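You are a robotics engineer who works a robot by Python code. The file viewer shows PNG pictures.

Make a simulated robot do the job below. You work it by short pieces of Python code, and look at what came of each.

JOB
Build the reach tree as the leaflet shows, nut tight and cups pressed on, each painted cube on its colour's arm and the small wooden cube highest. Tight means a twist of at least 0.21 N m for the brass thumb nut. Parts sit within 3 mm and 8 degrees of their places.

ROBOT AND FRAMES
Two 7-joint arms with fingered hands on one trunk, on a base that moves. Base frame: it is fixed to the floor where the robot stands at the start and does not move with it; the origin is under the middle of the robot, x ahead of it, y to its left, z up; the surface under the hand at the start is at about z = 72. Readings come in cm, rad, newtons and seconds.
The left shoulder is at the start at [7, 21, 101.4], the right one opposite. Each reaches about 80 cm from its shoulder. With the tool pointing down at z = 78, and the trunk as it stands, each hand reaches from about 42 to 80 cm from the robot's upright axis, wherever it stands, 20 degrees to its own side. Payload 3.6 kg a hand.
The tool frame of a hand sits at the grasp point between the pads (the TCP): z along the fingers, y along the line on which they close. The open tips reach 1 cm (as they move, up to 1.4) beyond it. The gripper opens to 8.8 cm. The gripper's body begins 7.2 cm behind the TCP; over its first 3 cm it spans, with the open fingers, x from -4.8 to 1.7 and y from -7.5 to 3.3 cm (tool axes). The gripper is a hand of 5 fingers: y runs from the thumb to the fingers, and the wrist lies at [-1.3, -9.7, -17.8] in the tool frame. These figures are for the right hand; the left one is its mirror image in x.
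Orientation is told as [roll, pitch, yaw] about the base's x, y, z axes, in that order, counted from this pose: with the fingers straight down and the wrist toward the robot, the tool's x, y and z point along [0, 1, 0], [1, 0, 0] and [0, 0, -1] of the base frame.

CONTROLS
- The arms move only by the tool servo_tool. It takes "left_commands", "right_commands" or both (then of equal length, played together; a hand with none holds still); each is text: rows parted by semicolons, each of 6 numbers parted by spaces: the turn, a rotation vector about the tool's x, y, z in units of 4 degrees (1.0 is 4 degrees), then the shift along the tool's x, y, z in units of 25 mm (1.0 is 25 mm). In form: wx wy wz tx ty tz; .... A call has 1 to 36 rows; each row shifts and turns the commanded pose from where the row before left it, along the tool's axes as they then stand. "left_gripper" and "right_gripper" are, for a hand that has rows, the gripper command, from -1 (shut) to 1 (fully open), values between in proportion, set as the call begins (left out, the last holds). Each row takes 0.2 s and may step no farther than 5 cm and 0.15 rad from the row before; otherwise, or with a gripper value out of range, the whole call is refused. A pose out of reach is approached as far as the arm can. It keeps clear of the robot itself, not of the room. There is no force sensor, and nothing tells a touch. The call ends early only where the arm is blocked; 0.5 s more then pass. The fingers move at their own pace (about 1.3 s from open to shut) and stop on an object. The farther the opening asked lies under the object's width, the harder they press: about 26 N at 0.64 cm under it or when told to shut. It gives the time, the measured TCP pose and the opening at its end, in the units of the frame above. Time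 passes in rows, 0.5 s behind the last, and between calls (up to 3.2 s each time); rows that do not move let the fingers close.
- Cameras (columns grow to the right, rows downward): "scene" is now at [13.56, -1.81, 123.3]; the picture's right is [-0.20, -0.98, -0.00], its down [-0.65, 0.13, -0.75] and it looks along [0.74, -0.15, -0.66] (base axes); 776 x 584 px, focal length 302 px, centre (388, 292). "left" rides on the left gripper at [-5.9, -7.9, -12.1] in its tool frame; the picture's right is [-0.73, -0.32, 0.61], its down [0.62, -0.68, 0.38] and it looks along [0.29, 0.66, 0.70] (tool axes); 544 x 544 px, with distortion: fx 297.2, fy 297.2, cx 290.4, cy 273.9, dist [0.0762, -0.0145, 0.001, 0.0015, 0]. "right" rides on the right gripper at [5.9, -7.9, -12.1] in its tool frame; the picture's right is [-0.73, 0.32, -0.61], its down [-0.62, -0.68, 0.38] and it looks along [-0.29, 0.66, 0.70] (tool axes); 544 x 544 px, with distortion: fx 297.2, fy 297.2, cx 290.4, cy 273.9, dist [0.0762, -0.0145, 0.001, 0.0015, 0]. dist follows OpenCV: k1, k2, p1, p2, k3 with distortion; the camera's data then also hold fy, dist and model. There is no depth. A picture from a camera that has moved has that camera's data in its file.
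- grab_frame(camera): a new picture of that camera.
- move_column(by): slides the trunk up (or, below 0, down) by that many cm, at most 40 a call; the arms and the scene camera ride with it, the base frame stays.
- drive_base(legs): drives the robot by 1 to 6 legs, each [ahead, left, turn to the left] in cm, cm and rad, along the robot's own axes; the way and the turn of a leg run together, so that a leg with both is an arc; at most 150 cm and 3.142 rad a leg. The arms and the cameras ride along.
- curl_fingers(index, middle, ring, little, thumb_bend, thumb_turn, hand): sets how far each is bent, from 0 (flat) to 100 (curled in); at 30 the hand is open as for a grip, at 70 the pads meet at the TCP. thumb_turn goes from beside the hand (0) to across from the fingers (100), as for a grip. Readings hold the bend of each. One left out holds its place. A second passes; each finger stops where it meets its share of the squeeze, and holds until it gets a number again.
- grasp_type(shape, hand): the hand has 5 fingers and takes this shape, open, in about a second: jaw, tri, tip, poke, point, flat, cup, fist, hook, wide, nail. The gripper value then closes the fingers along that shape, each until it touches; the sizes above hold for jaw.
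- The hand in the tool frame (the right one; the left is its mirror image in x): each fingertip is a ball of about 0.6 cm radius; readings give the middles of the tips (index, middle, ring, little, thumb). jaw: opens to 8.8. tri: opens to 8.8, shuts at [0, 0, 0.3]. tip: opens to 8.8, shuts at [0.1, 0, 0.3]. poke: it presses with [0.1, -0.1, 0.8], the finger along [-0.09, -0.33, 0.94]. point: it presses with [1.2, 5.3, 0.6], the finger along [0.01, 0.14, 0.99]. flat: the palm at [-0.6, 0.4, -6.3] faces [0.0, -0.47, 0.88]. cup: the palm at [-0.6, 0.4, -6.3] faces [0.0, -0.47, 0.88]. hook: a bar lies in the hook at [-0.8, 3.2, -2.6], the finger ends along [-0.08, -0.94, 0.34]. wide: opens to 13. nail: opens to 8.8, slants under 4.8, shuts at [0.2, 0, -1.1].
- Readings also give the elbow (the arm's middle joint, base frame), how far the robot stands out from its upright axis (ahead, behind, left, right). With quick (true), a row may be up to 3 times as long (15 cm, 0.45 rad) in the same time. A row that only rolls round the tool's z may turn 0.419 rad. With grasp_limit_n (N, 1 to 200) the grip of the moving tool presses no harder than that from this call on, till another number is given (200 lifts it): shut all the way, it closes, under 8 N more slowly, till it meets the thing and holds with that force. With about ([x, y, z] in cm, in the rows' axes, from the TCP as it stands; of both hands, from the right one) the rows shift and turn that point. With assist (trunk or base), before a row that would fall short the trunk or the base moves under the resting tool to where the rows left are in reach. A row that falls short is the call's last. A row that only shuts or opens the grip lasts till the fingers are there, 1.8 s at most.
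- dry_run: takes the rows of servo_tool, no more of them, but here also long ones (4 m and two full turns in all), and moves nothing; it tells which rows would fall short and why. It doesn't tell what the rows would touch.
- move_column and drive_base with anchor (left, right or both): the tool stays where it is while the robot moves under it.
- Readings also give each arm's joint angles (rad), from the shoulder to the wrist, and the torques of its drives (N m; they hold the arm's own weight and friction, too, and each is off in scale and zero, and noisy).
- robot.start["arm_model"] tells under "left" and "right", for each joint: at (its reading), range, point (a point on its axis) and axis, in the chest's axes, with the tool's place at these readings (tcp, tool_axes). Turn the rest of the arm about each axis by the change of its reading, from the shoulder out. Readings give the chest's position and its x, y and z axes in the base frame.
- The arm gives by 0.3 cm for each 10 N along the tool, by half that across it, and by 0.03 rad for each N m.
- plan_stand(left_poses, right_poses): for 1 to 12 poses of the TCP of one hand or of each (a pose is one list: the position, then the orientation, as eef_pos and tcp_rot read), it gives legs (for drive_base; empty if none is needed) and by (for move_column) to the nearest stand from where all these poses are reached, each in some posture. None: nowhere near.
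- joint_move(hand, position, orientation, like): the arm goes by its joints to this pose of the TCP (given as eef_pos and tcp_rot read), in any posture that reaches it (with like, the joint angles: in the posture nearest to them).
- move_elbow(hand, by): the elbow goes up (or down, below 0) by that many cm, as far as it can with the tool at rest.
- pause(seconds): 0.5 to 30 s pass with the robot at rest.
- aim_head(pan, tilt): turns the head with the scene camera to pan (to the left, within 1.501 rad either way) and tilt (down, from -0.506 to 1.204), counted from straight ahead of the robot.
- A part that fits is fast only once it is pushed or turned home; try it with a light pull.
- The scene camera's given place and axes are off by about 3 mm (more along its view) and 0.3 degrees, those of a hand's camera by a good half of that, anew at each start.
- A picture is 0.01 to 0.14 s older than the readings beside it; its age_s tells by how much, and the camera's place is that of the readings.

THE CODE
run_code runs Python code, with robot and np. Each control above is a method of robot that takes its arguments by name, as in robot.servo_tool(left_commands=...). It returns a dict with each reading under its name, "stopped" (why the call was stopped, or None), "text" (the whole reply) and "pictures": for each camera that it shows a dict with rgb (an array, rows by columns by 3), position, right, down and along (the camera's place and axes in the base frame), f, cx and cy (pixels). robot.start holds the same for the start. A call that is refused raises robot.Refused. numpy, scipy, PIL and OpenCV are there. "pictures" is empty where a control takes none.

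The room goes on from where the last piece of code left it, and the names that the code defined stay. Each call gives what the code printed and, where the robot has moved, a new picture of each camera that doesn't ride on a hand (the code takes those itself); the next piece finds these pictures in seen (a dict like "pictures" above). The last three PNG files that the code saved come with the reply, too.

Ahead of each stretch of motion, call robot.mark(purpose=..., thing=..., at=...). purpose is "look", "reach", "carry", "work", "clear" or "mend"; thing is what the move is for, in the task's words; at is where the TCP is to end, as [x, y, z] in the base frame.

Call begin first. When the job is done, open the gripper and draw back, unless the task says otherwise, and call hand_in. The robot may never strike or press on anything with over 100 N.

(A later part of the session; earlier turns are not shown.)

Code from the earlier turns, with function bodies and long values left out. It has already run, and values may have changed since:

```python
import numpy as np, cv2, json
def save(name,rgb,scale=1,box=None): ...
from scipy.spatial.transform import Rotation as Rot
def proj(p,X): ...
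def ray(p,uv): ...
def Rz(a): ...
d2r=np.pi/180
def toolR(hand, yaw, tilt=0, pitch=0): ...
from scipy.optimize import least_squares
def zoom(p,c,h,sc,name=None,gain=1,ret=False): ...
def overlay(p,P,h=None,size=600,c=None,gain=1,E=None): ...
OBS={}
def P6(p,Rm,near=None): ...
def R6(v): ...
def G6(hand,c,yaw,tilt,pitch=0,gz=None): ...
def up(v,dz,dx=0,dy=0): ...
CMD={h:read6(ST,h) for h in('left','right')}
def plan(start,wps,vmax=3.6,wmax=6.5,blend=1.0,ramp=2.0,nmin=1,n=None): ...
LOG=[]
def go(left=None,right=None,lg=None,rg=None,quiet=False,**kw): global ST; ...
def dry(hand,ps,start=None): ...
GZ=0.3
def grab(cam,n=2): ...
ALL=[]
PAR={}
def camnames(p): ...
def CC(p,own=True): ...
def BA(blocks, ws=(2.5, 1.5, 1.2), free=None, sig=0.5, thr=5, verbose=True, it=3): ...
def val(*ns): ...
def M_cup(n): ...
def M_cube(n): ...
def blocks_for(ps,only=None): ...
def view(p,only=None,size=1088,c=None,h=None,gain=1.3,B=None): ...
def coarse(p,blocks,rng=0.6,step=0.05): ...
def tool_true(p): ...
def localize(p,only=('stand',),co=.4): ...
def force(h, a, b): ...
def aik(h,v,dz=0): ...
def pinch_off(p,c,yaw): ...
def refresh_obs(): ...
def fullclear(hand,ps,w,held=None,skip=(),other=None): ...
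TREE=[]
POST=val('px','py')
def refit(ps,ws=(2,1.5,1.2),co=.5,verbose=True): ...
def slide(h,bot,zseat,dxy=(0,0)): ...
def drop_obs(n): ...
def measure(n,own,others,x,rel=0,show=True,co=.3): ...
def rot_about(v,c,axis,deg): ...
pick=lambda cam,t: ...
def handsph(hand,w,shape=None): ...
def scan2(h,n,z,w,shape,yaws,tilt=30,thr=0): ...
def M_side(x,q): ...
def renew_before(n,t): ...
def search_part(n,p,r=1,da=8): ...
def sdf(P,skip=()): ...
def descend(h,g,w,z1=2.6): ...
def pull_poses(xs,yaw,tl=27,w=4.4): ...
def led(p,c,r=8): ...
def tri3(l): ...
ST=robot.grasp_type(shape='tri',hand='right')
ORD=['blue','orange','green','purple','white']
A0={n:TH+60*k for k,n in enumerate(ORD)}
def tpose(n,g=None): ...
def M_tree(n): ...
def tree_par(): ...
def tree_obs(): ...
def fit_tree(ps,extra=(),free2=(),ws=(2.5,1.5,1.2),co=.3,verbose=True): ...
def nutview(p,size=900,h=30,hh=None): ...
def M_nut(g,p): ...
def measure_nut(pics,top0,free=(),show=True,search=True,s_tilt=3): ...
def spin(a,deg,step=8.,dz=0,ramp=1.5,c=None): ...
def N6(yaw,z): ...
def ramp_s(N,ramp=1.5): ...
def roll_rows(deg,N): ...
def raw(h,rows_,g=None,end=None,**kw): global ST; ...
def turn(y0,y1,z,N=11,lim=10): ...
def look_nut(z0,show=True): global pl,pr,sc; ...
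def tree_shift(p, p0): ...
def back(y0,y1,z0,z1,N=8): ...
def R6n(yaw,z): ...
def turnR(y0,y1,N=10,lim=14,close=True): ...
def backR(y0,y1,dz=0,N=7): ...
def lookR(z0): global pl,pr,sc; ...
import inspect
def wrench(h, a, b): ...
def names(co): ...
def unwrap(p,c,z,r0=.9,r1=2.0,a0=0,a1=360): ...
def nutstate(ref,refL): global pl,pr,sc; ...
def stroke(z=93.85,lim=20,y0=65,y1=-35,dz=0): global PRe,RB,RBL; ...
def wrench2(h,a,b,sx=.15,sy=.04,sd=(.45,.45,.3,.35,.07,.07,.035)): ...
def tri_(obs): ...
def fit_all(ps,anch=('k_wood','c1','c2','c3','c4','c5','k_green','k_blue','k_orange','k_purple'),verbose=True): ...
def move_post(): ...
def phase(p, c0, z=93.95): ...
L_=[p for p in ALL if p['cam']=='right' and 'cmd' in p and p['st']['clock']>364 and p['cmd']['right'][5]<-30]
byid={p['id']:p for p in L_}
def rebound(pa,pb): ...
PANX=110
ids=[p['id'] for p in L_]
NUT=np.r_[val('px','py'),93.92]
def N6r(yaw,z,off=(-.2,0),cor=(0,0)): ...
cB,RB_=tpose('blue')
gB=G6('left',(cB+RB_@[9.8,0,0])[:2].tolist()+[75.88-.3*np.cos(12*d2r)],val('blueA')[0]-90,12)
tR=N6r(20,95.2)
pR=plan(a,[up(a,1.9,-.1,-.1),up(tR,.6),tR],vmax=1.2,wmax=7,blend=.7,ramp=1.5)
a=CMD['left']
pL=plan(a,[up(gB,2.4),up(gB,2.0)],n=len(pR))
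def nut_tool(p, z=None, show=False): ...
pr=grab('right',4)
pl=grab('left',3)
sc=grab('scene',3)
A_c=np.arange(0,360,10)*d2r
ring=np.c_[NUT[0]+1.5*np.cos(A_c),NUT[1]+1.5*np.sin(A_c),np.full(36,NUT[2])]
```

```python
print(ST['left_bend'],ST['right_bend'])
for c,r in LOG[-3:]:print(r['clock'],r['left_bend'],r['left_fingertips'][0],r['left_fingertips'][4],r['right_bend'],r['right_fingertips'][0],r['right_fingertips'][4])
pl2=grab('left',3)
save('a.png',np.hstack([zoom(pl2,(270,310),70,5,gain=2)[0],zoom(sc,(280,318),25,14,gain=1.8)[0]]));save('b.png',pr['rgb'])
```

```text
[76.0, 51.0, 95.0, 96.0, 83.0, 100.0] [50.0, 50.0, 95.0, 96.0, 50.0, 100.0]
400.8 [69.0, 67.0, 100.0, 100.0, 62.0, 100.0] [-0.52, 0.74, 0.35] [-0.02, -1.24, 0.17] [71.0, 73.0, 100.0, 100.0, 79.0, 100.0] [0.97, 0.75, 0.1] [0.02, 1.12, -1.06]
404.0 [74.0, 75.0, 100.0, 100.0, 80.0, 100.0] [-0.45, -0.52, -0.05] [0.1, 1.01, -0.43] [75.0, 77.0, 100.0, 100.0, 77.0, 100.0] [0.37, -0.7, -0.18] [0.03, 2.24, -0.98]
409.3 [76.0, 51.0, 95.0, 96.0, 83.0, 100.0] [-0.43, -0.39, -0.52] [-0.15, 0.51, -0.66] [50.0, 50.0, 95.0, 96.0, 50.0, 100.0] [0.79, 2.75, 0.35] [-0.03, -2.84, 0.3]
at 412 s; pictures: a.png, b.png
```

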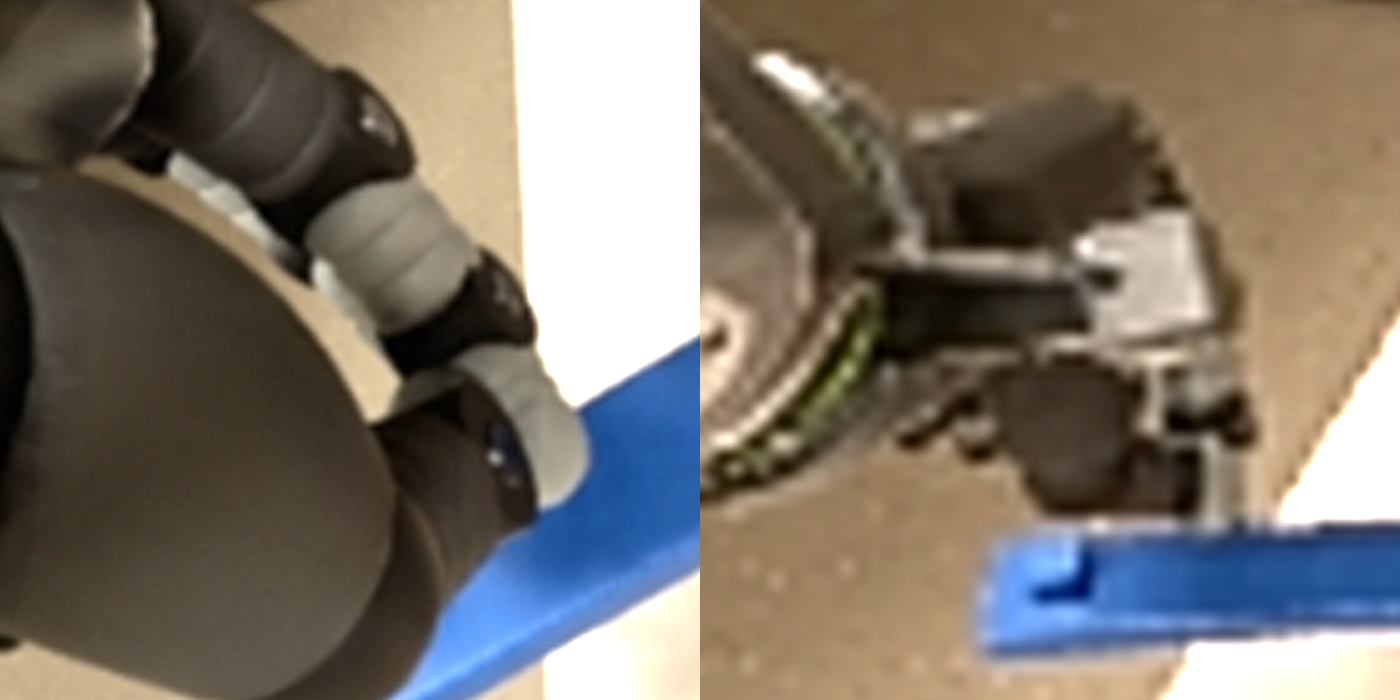

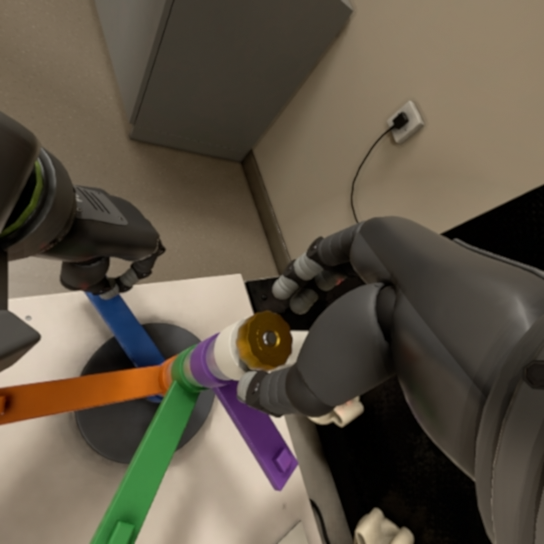

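```python
robot.mark(purpose='mend',thing='left fingers (unhook)',at=CMD['left'][:3].tolist())
r=robot.curl_fingers(hand='left',thumb_bend=95,index=48);ST=r
print(r['left_bend'],r['left_fingertips'],r['stopped'])
```

```text
[74.0, 51.0, 95.0, 96.0, 85.0, 100.0] [[-0.44, 0.21, -0.28], [0.69, 2.71, 0.29], [2.15, -0.59, -4.71], [2.99, -0.66, -5.22], [0.04, 1.53, -0.99]] None
at 413 s; pictures: scene
```

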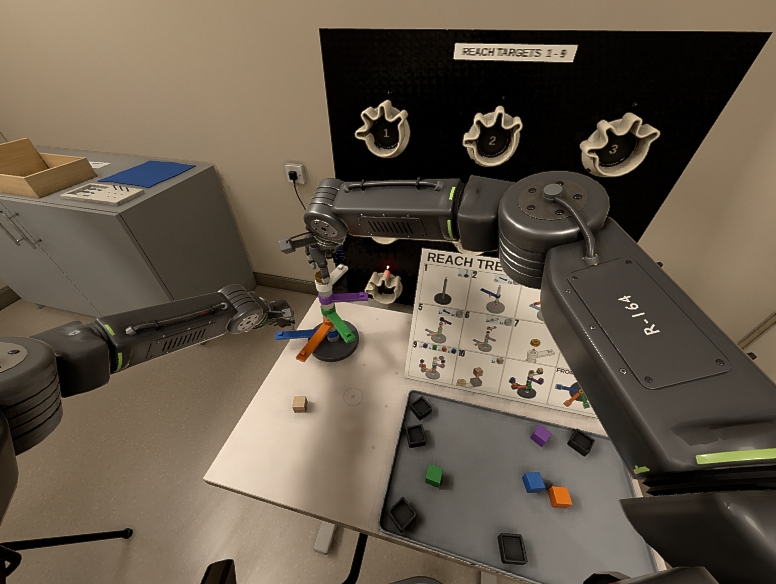

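```python
pl3=grab('left',3);pr3=grab('right',3);sc3=grab('scene',4)
save('a.png',np.hstack([zoom(pl3,(270,310),70,4.5,gain=2.2)[0],zoom(pr3,(118,268),42,7.5,gain=2.5)[0]]))
```

```text
at 413 s; pictures: a.png
```

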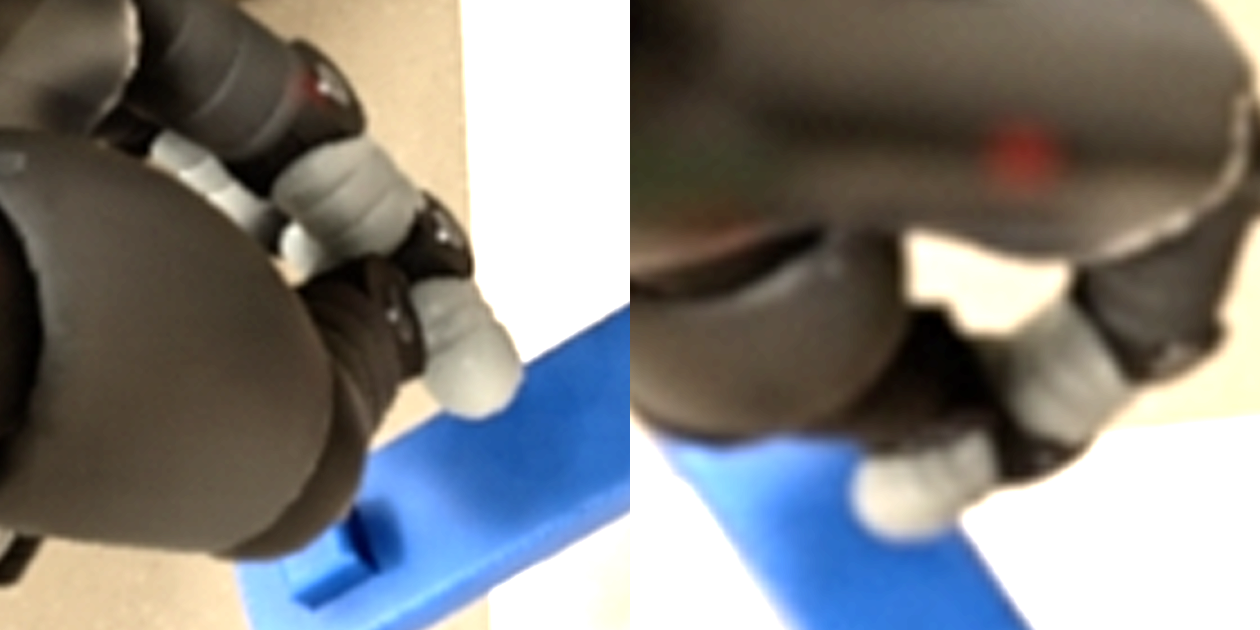

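```python
r=robot.curl_fingers(hand='left',index=45);ST=r
print(r['left_bend'],r['left_fingertips'],r['stopped'])
```

```text
[69.0, 51.0, 95.0, 96.0, 91.0, 100.0] [[-0.53, 1.12, 0.07], [0.69, 2.71, 0.29], [2.15, -0.59, -4.71], [2.99, -0.66, -5.22], [-0.07, 2.07, -1.3]] None
at 415 s; pictures: scene
```

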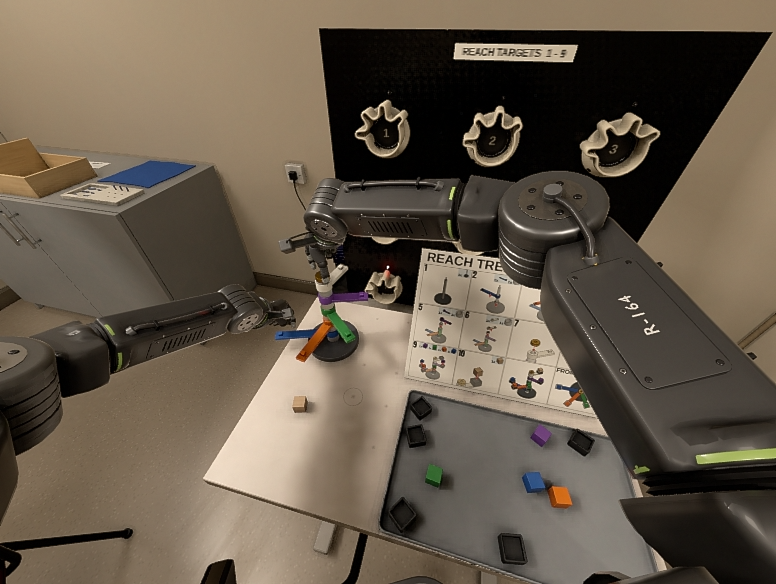

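```python
r=robot.curl_fingers(hand='left',index=45);ST=r;print(r['left_bend'],r['left_fingertips'][0],r['left_fingertips'][4])
r=raw('left','0 0 0 0 0 0',g=4.2,end=CMD['left']);print(r['left_bend'],r['left_fingertips'],r['left_opening'],r['left_shape'])
if r['left_opening']>3.9:
    robot.mark(purpose='reach',thing='brass thumb nut',at=N6r(20,93.75)[:3].tolist())
    tR=up(CMD['right'],-1.47,0,.04);tL=up(gB,-.08,0,.05)
    go(left=plan(CMD['left'],[tL],n=5),right=plan(CMD['right'],[tR],n=5))
    pr=grab('right',4);pl=grab('left',3);sc=grab('scene',3)
    print(nut_tool(pr));pl['zlo']=99;pl['hide_top']=True;localize(pl,['stand']+TREE)
    cB,RB_=tpose('blue');print('bar in left',pinch_off(pl,cB+RB_@[9.8,0,.35],CMD['left'][5]))
    save('a.png',np.hstack([overlay(CC(pr),np.r_[ring,[NUT+[0,0,.07]]],size=600,c=(275,325),h=60,gain=1.3),view(pl,size=600,c=(360,300),h=130)]))
```

```text
[46.0, 51.0, 95.0, 96.0, 92.0, 100.0] [-0.45, 3.12, 0.37] [-0.78, 2.38, -1.58]
[51.0, 51.0, 95.0, 96.0, 55.0, 100.0] [[-0.68, 2.67, 0.29], [0.69, 2.71, 0.29], [2.15, -0.59, -4.71], [2.99, -0.66, -5.22], [0.03, -2.7, 0.22]] 4.03 tri
TEXT ["left joints allow a turn about the tool's z of: [0.0, -1.222]", "right joints allow a turn about the tool's z of: [1.047, -1.047]"]
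left at [ 93.77  17.26  75.93 -12.09  -0.23  -1.49] err [ 0.04 -0.08  0.13 -0.09 -0.23  0.37] open 4.16 
   q [1.395, 0.435, -1.936, 1.108, 1.175, -0.494, 0.995] elbow [60.88, 35.04, 106.37]
right at [93.32  7.52 93.78 -0.29  0.17 19.82] err [-0.01 -0.12  0.05 -0.29  0.17 -0.18] open 4.23 
   q [1.763, 0.175, -1.923, 1.18, 1.374, -0.887, 0.887] elbow [66.45, -19.92, 117.19]
stopped None t 418.5 chest [28.13, 1.57, 112.37]
(array([-0.15, -0.03, -0.13]), array([93.37,  7.57, 93.79, -0.34,  0.21, 19.99]))
loc n 87 sd 0.33 own [ 0.01 -0.02  0.07  0.11 -0.02 -0.03] tool [ 93.69  17.14  75.92 -11.98  -0.26  -1.51] cmd [ 93.73  17.34  75.8  -12.     0.    -1.86]
bar in left [0.03 0.15 0.23]
at 419 s; pictures: scene, a.png
```

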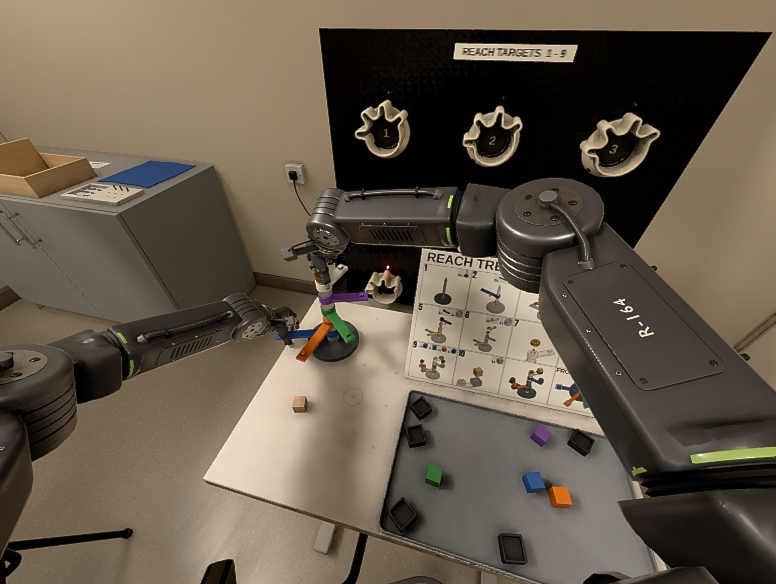

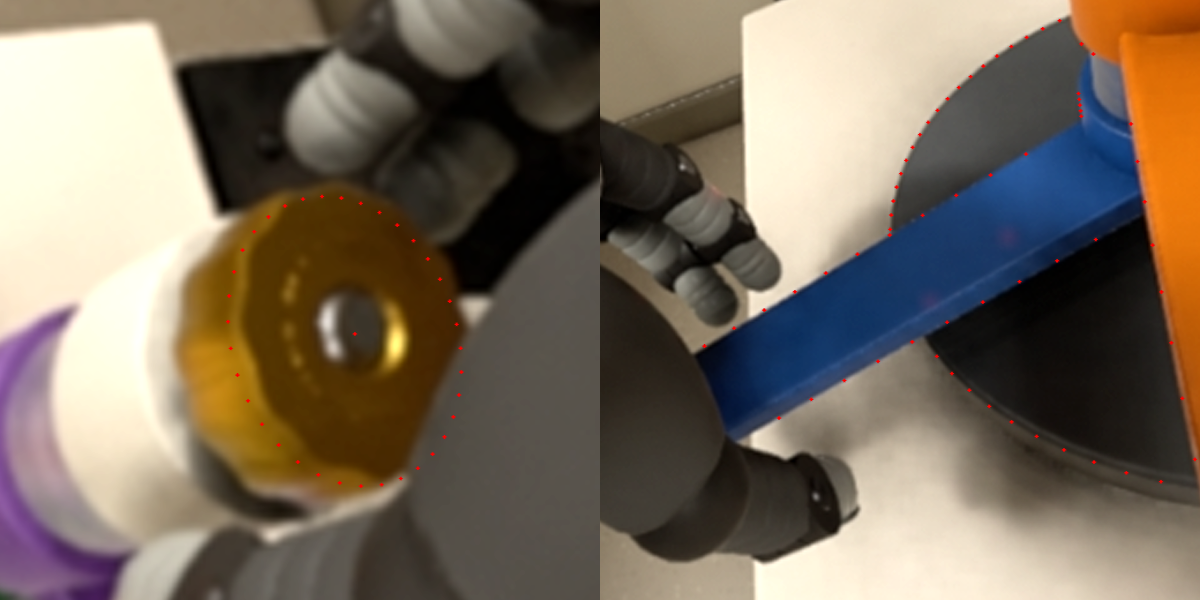

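```python
robot.mark(purpose='work',thing='brass thumb nut',at=CMD['right'][:3].tolist())
raw('left','0 0 0 0 0 0',g=0,end=CMD['left'],grasp_limit_n=15);RBL=RB=ST;PR0=grab('right',4);PLa=grab('left',3);nut_tool(PR0)
NAX=CMD['right'][:3]+R6(CMD['right'])@[-.15,-.03,0]
def twist(deg,N=2,close=False,**kw):
    a=CMD['right'];ps=[]
    for s in np.arange(1,N+1)/N:
        v=a.copy();v[:2]=NAX[:2]+(Rz(-deg*s*d2r)@(a[:3]-NAX))[:2];v[5]-=deg*s;ps.append(v)
    if close:ps=[a.copy()]+ps
    go(right=ps,rg=0 if close else None,quiet=True,**kw)
def nutcheck():
    global pr,pl
    pr=grab('right',4);pl=grab('left',2);o=nut_tool(pr)
    g_=cv2.GaussianBlur(pr['rgb'].astype(np.float32),(0,0),1.5);sub=g_[295:355,245:315];m=(np.abs(sub[...,0]-sub[...,2])<22)&(sub.mean(2)<110)&(sub.mean(2)>35)
    n_,lab,stt,cen=cv2.connectedComponentsWithStats(m.astype(np.uint8));k=[i for i in range(1,n_) if 25<stt[i,4]<260];
    t,Rt=tool_true(pr);c_=None
    if k:
        i=min(k,key=lambda i:np.linalg.norm(cen[i]-[35,30]));d=ray(CC(pr),cen[i]+[245,295]);c_=CC(pr)['position']+d*(94.1-CC(pr)['position'][2])/d[2];print('stub in tool',(Rt.T@(c_-t)).round(2),'world',c_.round(2))
    print('tree axis in tool',o[0],'true',o[1],'cmd',CMD['right'].round(2),'read yaw',round(np.degrees(ST['right_tcp_rot'][2]),2),'op',ST['right_opening'],np.array(ST['right_fingertips'])[[0,1,4]].tolist())
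    print(ST['right_joint torques'],wrench2('right',RB,ST),'left',force('left',RBL,ST))
    c_=NUT if c_ is None else c_;q=CC(pr);X_,Y_=np.meshgrid(np.linspace(-2.2,2.2,400),np.linspace(2.2,-2.2,400))
    u=proj(q,np.c_[c_[0]+X_.ravel(),c_[1]+Y_.ravel(),np.full(X_.size,94.03)]).reshape(400,400,2).astype(np.float32)
    im=(cv2.remap(pr['rgb'],u[...,0],u[...,1],cv2.INTER_CUBIC).astype(float)*1.5).clip(0,255).astype(np.uint8).copy()
    for a in range(0,360,30):cv2.line(im,(int(200+145*np.cos(a*d2r)),int(200-145*np.sin(a*d2r))),(int(200+170*np.cos(a*d2r)),int(200-170*np.sin(a*d2r))),(0,90,255),1)
    return np.vstack([im,zoom(pr,(275,325),50,4,gain=1.2)[0]])
NC=[nutcheck()]
twist(15,2,True,grasp_limit_n=28);NC.append(nutcheck())
save('a.png',np.hstack(NC))
```

```text
stub in tool [ 0.02 -0.1  -0.35] world [93.31  7.58 94.1 ]
tree axis in tool [-0.16 -0.07 -0.17] true [93.41  7.59 93.75 -0.36  0.2  19.85] cmd [93.33  7.64 93.73  0.    0.   20.  ] read yaw 19.88 op 4.23 [[0.79, 2.75, 0.35], [-0.68, 2.82, 0.42], [-0.03, -2.84, 0.3]]
[15.65, 0.65, 5.17, -2.69, -0.24, 0.14, -0.06] {'Ftool': array([-0., -0., -0.]), 'Mtool': array([-0., -0., -0.]), 'se': np.float64(0.049), 'res': array([0., 0., 0., 0., 0., 0., 0.])} left [0. 0. 0.]
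TEXT ["right joints allow a turn about the tool's z of: [0.873, -1.396]"]
stub in tool [-0.12 -0.16 -0.38] world [93.37  7.58 94.1 ]
tree axis in tool [-0.29 -0.14 -0.2 ] true [93.52  7.72 93.72 -0.12 -0.03  5.72] cmd [93.37  7.64 93.73  0.    0.    5.  ] read yaw 5.56 op 1.89 [[0.78, 1.35, 0.31], [-0.73, 1.77, 0.3], [-0.45, -1.52, 0.05]]
[17.64, 2.47, 4.38, -5.65, -1.02, -0.34, 0.07] {'Ftool': array([ 3.2, -3.7,  1.9]), 'Mtool': array([-0.036,  0.011, -0.234]), 'se': np.float64(0.048), 'res': array([ 0.5, -2.2, -0.7, -1.9,  0.2, -0.3, -0.2])} left [ 0.1 -1.8 -1.3]
at 423 s; pictures: scene, a.png
```

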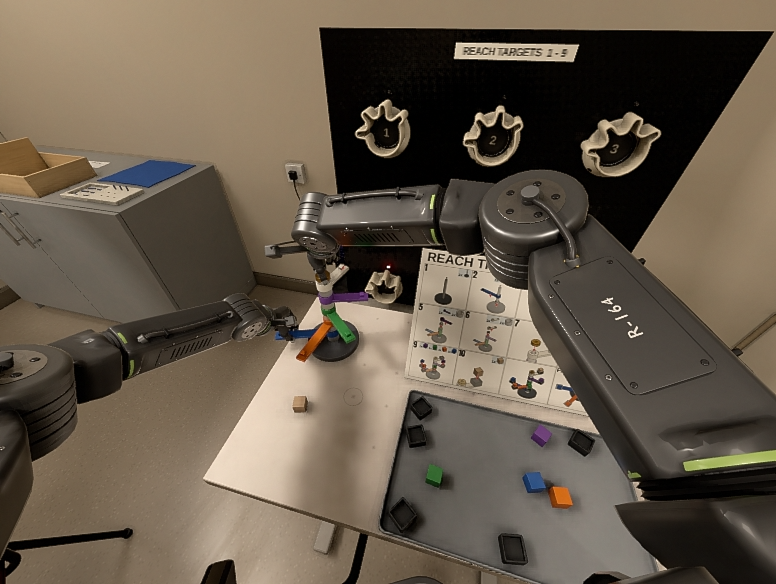

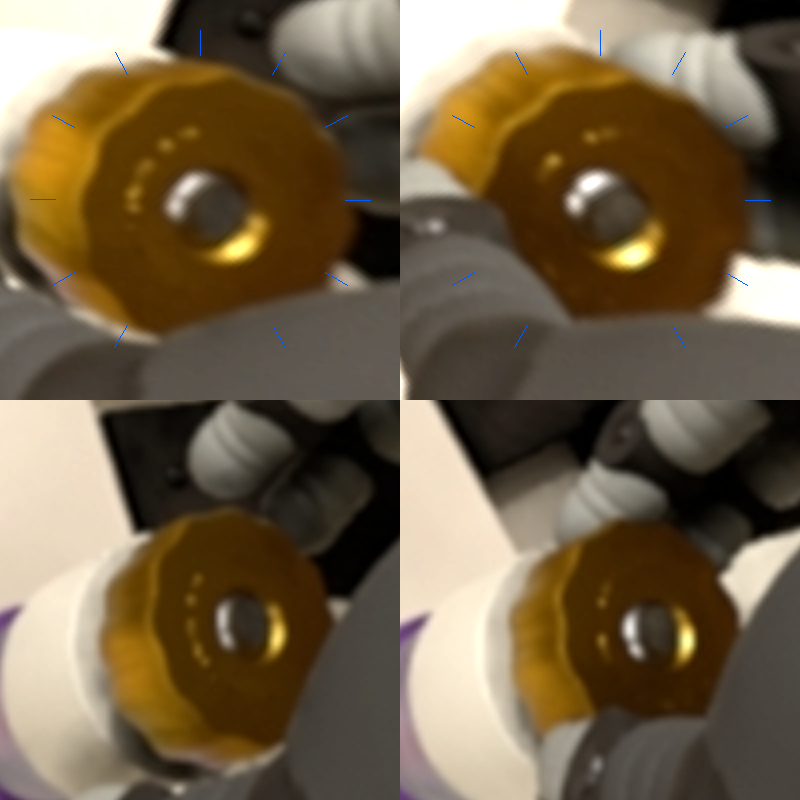

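```python
twist(10,2);NC.append(nutcheck());save('a.png',np.hstack(NC[-3:]))
```

```text
TEXT ["right joints allow a turn about the tool's z of: [0.698, -1.571]"]
stub in tool [-0.1  -0.15 -0.39] world [93.31  7.55 94.1 ]
tree axis in tool [-0.23 -0.05 -0.21] true [93.47  7.64 93.71  0.16 -0.24 -4.4 ] cmd [93.4   7.64 93.73  0.    0.   -5.  ] read yaw -4.35 op 1.81 [[0.75, 1.46, 0.25], [-0.73, 1.77, 0.3], [-0.4, -1.56, 0.15]]
[15.62, 2.66, 3.52, -5.49, -0.69, -0.63, 0.13] {'Ftool': array([ 3.1, -3.7, -0.9]), 'Mtool': array([-0.086,  0.008, -0.335]), 'se': np.float64(0.047), 'res': array([ 0. , -2. , -0.3, -2.8,  0.5, -0.3, -0.3])} left [-1.  -1.8  0.1]
at 424 s; pictures: scene, a.png
```

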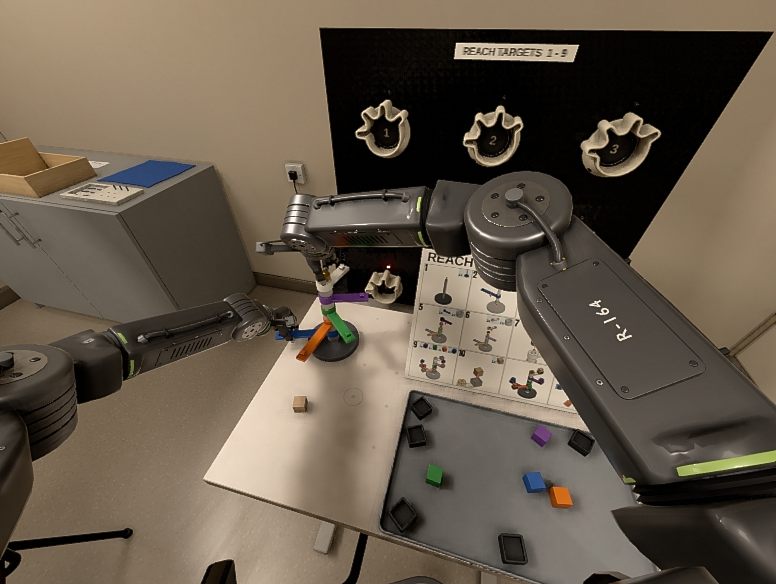

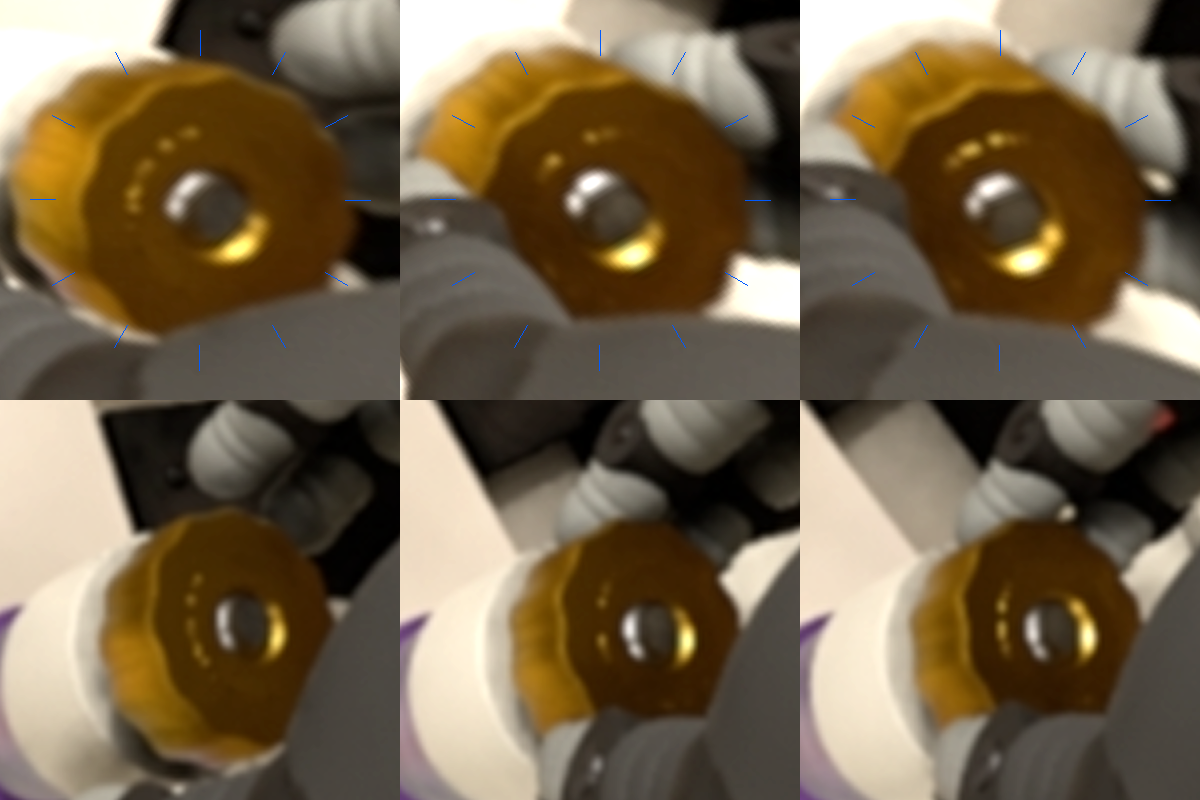

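```python
twist(12,2);NC.append(nutcheck());save('a.png',np.hstack(NC[-3:]))
```

```text
TEXT ["right joints allow a turn about the tool's z of: [0.524, -1.745]"]
tree axis in tool [-0.3  -0.12 -0.21] true [ 93.61   7.67  93.71   0.06  -0.28 -16.9 ] cmd [ 93.43   7.63  93.73   0.     0.   -17.  ] read yaw -16.84 op 1.04 [[0.56, 0.31, -0.01], [-0.58, 0.51, 0.02], [1.92, 1.17, -1.05]]
[12.68, -0.3, 3.63, -1.62, 0.44, -0.34, -0.13] {'Ftool': array([ 1.8,  2.2, -4.8]), 'Mtool': array([ 0.079,  0.007, -0.056]), 'se': np.float64(0.047), 'res': array([ 0.6, -1.5, -1.2, -0.4, -0. , -0.1,  0. ])} left [-1.3  0.6 -6.3]
at 425 s; pictures: scene, a.png
```

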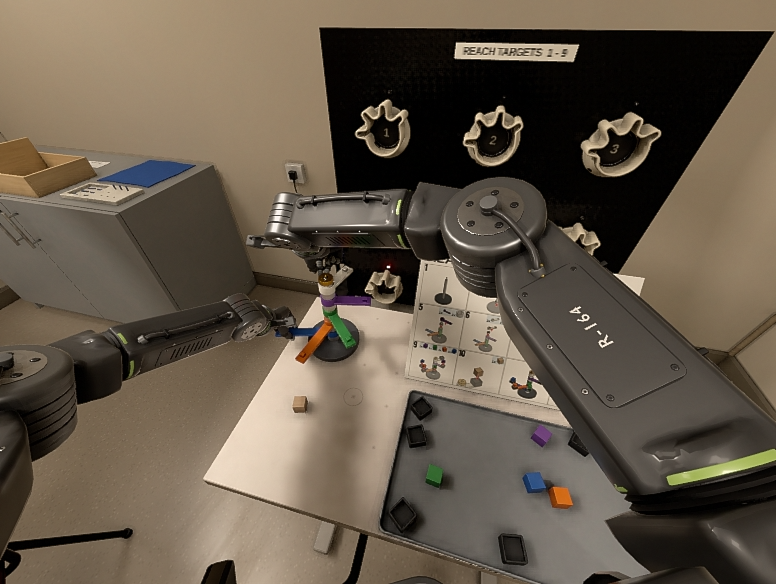

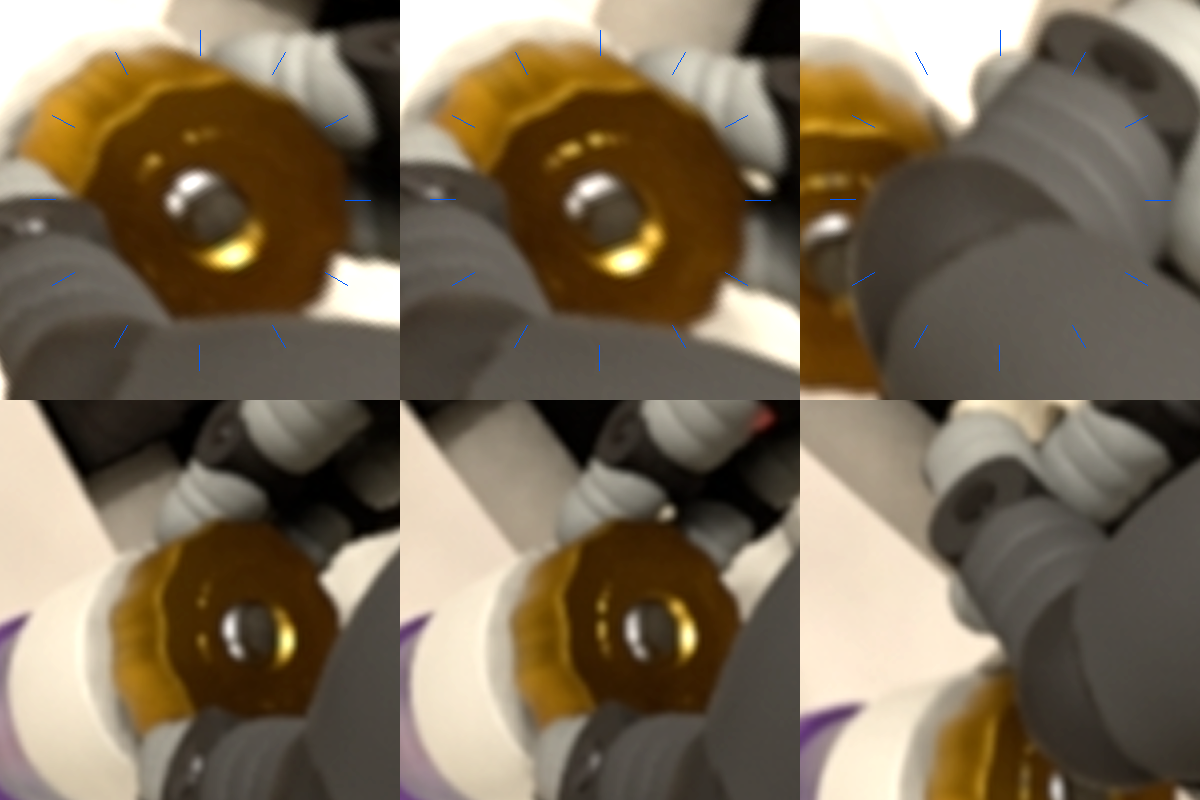

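```python
pr=grab('right',3);pl=grab('left',3);sc=grab('scene',3)
save('a.png',np.hstack([pr['rgb'],pl['rgb']]));save('b.png',zoom(sc,(320,315),65,7,gain=1.3)[0])
print(ST['right_bend'],ST['left_bend'],ST['left_fingertips'],ST['left_opening'])
```

```text
[72.0, 71.0, 100.0, 100.0, 77.0, 90.0] [71.0, 72.0, 100.0, 100.0, 66.0, 100.0] [[-0.59, 0.49, 0.22], [0.85, 0.28, -0.02], [2.02, -0.37, -5.48], [3.21, -0.42, -5.96], [0.02, -0.56, 0.04]] 0.96
at 426 s; pictures: a.png, b.png
```

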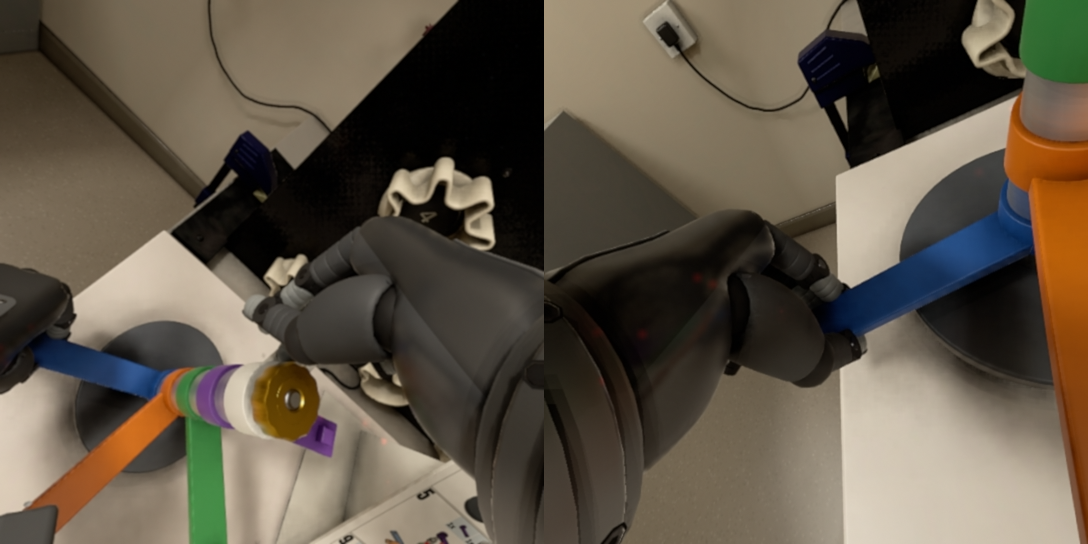

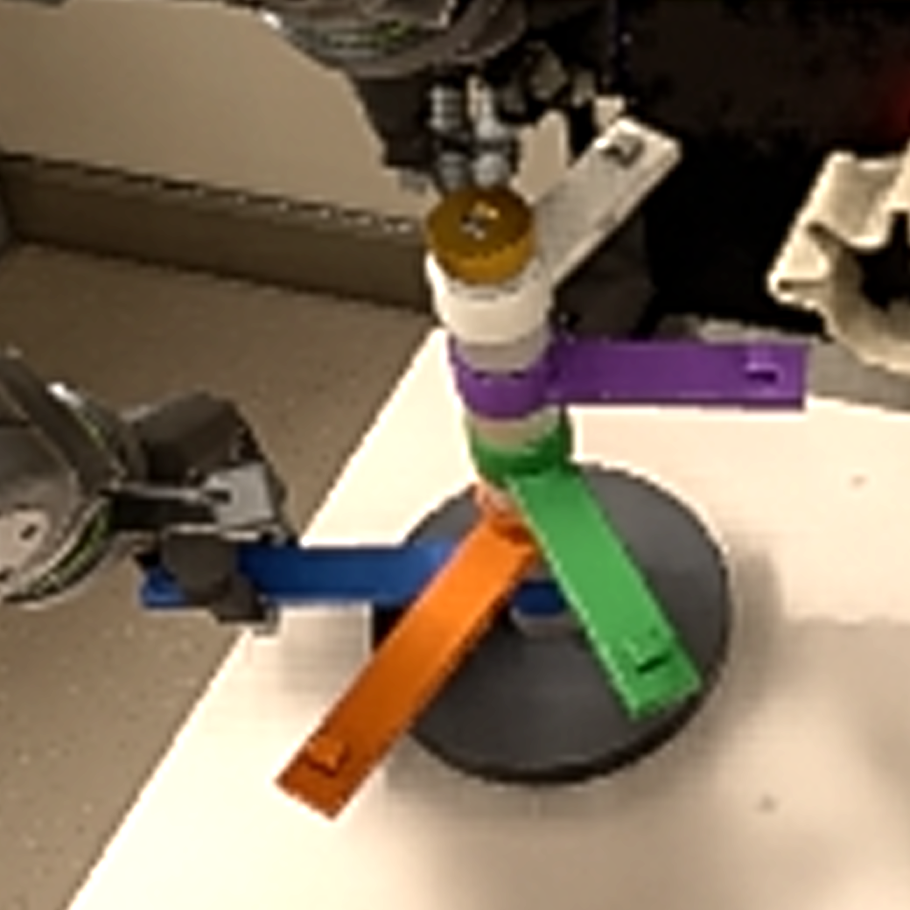

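```python
robot.mark(purpose='mend',thing='reach tree (set it upright)',at=CMD['right'][:3].tolist())
r=raw('left','0 0 0 0 0 0',g=4.4,end=CMD['left']);print(r['left_bend'],r['left_opening'],r['right_bend'],r['right_fingertips'],force('left',RBL,r))
if r['left_opening']>3.9:
    r=robot.curl_fingers(hand='right',index=66,middle=66);ST=r;print(r['right_bend'],r['right_fingertips'])
    r=robot.curl_fingers(hand='right',index=50,middle=50);ST=r;print(r['right_bend'],r['right_fingertips'])
pr=grab('right',3);pl=grab('left',3);sc=grab('scene',3)
save('a.png',np.hstack([pr['rgb'],pl['rgb']]));save('b.png',zoom(sc,(320,315),65,7,gain=1.3)[0])
```

```text
[50.0, 50.0, 95.0, 96.0, 50.0, 100.0] 4.4 [74.0, 75.0, 100.0, 100.0, 81.0, 95.0] [[0.51, -0.55, 0.04], [-0.81, -0.69, -0.38], [-2.28, -0.32, -5.5], [-3.07, -0.41, -5.92], [1.4, 1.57, -0.67]] [-1.2 -0.4  0.6]
[66.0, 65.0, 100.0, 100.0, 85.0, 99.0] [[0.35, 1.13, 0.35], [-0.96, 1.07, 0.42], [-2.12, -0.35, -5.46], [-3.07, -0.41, -5.92], [1.13, 2.59, -1.49]]
[52.0, 50.0, 100.0, 100.0, 87.0, 100.0] [[0.39, 2.58, 0.31], [-0.95, 2.83, 0.32], [-2.26, -0.23, -5.62], [-3.07, -0.41, -5.92], [1.16, 3.03, -2.01]]
at 431 s; pictures: scene, a.png, b.png
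```

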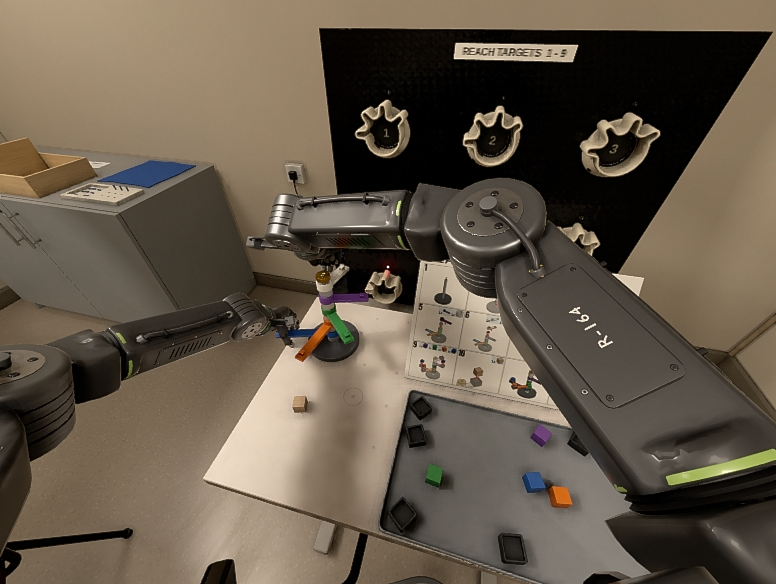

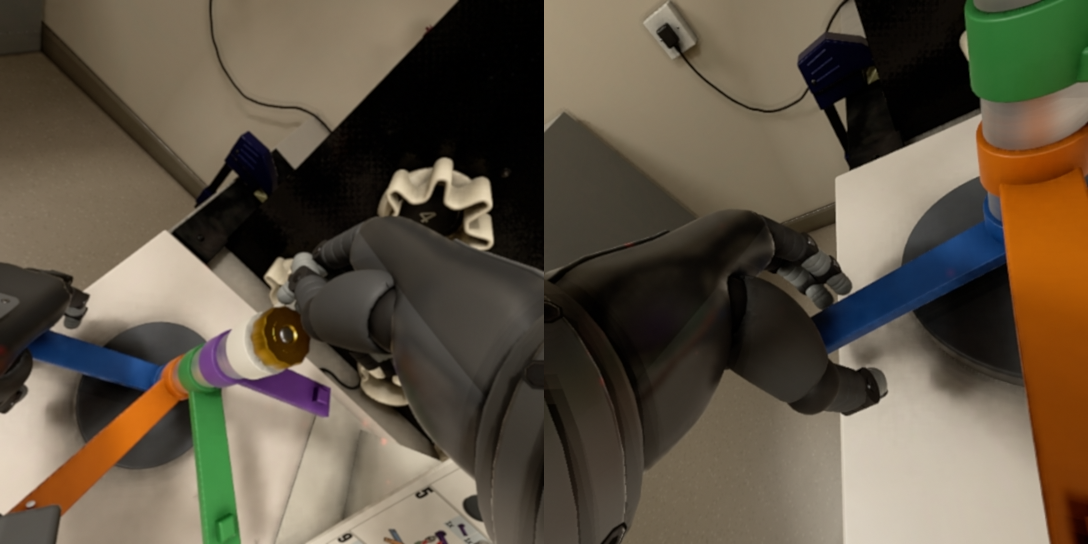

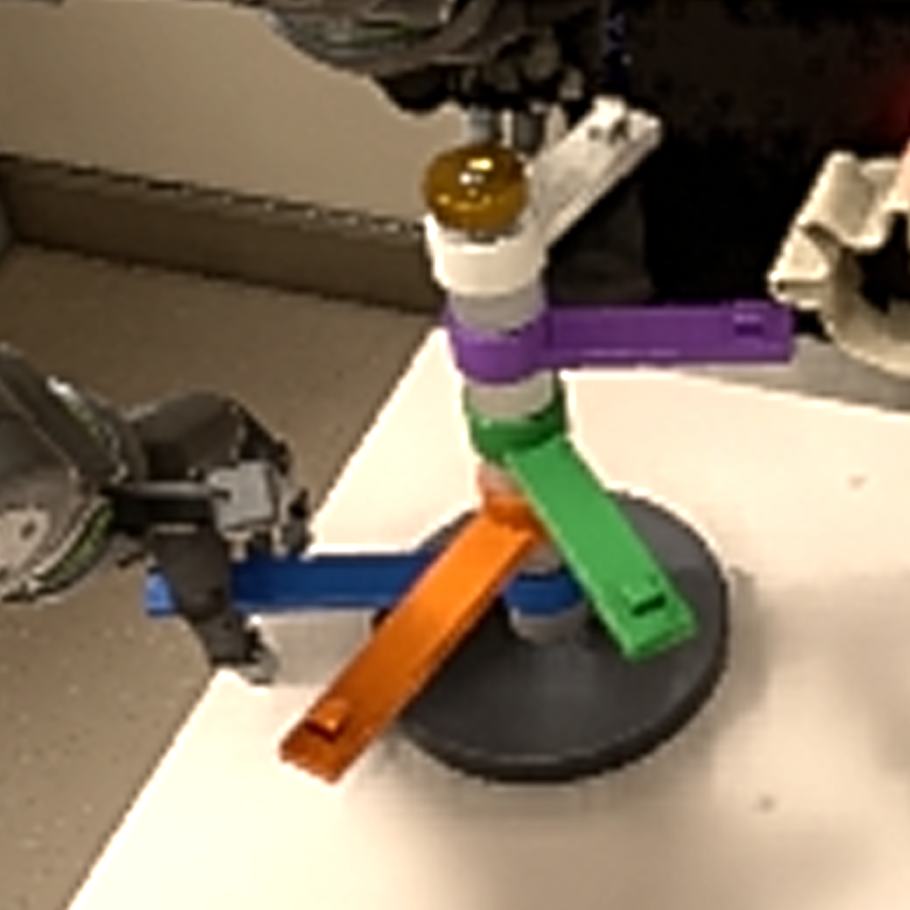

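```python
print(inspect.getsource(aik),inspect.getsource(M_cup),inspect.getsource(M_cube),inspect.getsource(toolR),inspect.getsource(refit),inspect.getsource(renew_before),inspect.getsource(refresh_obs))
print({k:np.round(PAR[k],3).tolist() for k in('ca','ci','ch','ka')},[k for k in PAR if k.startswith('k')],list(OBS))
def reseed(a0):
    for i,n in enumerate(ORD):PAR[n+'A'][0]=PAR[n+'A'][1]=A0[n]=a0+60*i
reseed(84.8)
fit_all([pr,pl,sc]);POST[:2]=val('px','py');move_post()
save('a.png',np.hstack([view(pr,size=700,c=(180,390),h=165),view(pl,size=700,c=(390,260),h=160)]))
```

```text
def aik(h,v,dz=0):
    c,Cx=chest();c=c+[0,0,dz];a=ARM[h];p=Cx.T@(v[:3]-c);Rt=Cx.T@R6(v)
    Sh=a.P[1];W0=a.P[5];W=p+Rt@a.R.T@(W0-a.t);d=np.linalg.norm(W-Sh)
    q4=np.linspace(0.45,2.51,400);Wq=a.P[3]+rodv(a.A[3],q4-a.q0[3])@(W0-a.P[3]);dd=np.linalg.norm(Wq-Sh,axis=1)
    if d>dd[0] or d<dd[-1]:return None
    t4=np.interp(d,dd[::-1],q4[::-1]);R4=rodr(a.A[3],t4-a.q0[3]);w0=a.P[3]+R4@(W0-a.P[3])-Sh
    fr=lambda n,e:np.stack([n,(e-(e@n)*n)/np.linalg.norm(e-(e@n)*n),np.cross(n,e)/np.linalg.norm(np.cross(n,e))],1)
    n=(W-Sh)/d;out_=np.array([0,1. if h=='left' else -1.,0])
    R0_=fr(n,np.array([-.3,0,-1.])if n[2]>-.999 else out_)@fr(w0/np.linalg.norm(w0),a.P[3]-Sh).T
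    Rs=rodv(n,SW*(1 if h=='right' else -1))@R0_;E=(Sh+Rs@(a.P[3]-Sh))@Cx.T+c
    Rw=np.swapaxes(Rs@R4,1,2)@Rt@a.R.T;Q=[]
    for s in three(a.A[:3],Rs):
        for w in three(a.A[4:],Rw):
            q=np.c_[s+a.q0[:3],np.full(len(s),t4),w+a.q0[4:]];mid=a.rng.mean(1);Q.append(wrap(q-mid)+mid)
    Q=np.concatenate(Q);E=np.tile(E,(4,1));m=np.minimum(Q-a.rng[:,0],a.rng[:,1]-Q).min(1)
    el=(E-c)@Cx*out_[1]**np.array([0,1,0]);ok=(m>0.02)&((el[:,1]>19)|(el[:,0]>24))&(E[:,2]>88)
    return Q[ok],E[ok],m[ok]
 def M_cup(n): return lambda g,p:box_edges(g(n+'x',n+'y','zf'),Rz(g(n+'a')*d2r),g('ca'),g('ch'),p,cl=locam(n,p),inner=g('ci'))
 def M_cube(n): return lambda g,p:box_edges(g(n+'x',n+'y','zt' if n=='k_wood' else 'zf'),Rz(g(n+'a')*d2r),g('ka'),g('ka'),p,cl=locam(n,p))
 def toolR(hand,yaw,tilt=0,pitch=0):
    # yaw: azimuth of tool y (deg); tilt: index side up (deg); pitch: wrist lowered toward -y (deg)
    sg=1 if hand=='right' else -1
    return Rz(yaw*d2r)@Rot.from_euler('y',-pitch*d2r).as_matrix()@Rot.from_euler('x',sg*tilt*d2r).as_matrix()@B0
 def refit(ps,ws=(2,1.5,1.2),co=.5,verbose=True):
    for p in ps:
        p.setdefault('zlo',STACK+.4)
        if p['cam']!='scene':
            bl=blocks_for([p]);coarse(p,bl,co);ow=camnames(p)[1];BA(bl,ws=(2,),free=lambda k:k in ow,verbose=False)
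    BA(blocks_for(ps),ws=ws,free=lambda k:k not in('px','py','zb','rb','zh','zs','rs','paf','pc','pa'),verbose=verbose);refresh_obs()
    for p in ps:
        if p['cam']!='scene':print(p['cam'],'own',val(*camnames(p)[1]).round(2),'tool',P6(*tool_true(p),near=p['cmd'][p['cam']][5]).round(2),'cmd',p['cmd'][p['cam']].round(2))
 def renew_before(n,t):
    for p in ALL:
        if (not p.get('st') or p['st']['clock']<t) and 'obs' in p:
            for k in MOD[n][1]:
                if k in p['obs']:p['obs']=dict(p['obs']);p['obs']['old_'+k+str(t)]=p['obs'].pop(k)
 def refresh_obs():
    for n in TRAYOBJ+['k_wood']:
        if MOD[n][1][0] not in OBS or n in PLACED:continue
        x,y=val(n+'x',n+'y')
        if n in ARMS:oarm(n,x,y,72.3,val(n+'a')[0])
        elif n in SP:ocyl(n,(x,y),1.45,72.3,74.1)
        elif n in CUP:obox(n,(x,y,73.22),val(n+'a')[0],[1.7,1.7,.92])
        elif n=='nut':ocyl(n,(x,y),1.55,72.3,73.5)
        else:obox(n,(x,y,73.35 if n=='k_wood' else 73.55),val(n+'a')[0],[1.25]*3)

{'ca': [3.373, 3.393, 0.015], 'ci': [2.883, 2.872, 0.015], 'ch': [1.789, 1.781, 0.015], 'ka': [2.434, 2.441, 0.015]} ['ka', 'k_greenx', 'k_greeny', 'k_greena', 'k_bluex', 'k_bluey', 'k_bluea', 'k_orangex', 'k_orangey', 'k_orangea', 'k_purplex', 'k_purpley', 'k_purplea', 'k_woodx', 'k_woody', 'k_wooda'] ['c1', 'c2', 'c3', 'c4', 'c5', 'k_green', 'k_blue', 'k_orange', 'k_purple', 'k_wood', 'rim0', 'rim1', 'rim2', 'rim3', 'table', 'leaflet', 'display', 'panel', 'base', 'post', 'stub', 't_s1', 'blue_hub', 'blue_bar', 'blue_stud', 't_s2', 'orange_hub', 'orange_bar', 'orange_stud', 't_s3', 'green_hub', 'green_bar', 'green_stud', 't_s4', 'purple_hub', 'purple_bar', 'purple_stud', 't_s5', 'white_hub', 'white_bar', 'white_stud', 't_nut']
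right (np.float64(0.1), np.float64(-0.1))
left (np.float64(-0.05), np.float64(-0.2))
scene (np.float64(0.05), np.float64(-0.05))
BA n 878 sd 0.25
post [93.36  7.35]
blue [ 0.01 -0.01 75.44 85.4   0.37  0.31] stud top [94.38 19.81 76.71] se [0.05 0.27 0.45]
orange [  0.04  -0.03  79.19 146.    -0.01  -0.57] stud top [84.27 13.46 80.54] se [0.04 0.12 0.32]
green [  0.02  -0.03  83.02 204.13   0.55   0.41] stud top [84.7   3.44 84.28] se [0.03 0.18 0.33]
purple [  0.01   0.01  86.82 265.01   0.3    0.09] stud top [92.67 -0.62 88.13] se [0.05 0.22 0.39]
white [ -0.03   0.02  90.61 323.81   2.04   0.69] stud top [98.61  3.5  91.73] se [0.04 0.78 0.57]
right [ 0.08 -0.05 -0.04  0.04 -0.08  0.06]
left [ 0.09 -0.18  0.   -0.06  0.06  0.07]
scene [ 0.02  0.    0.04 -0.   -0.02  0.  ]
at 431 s; pictures: a.png
```

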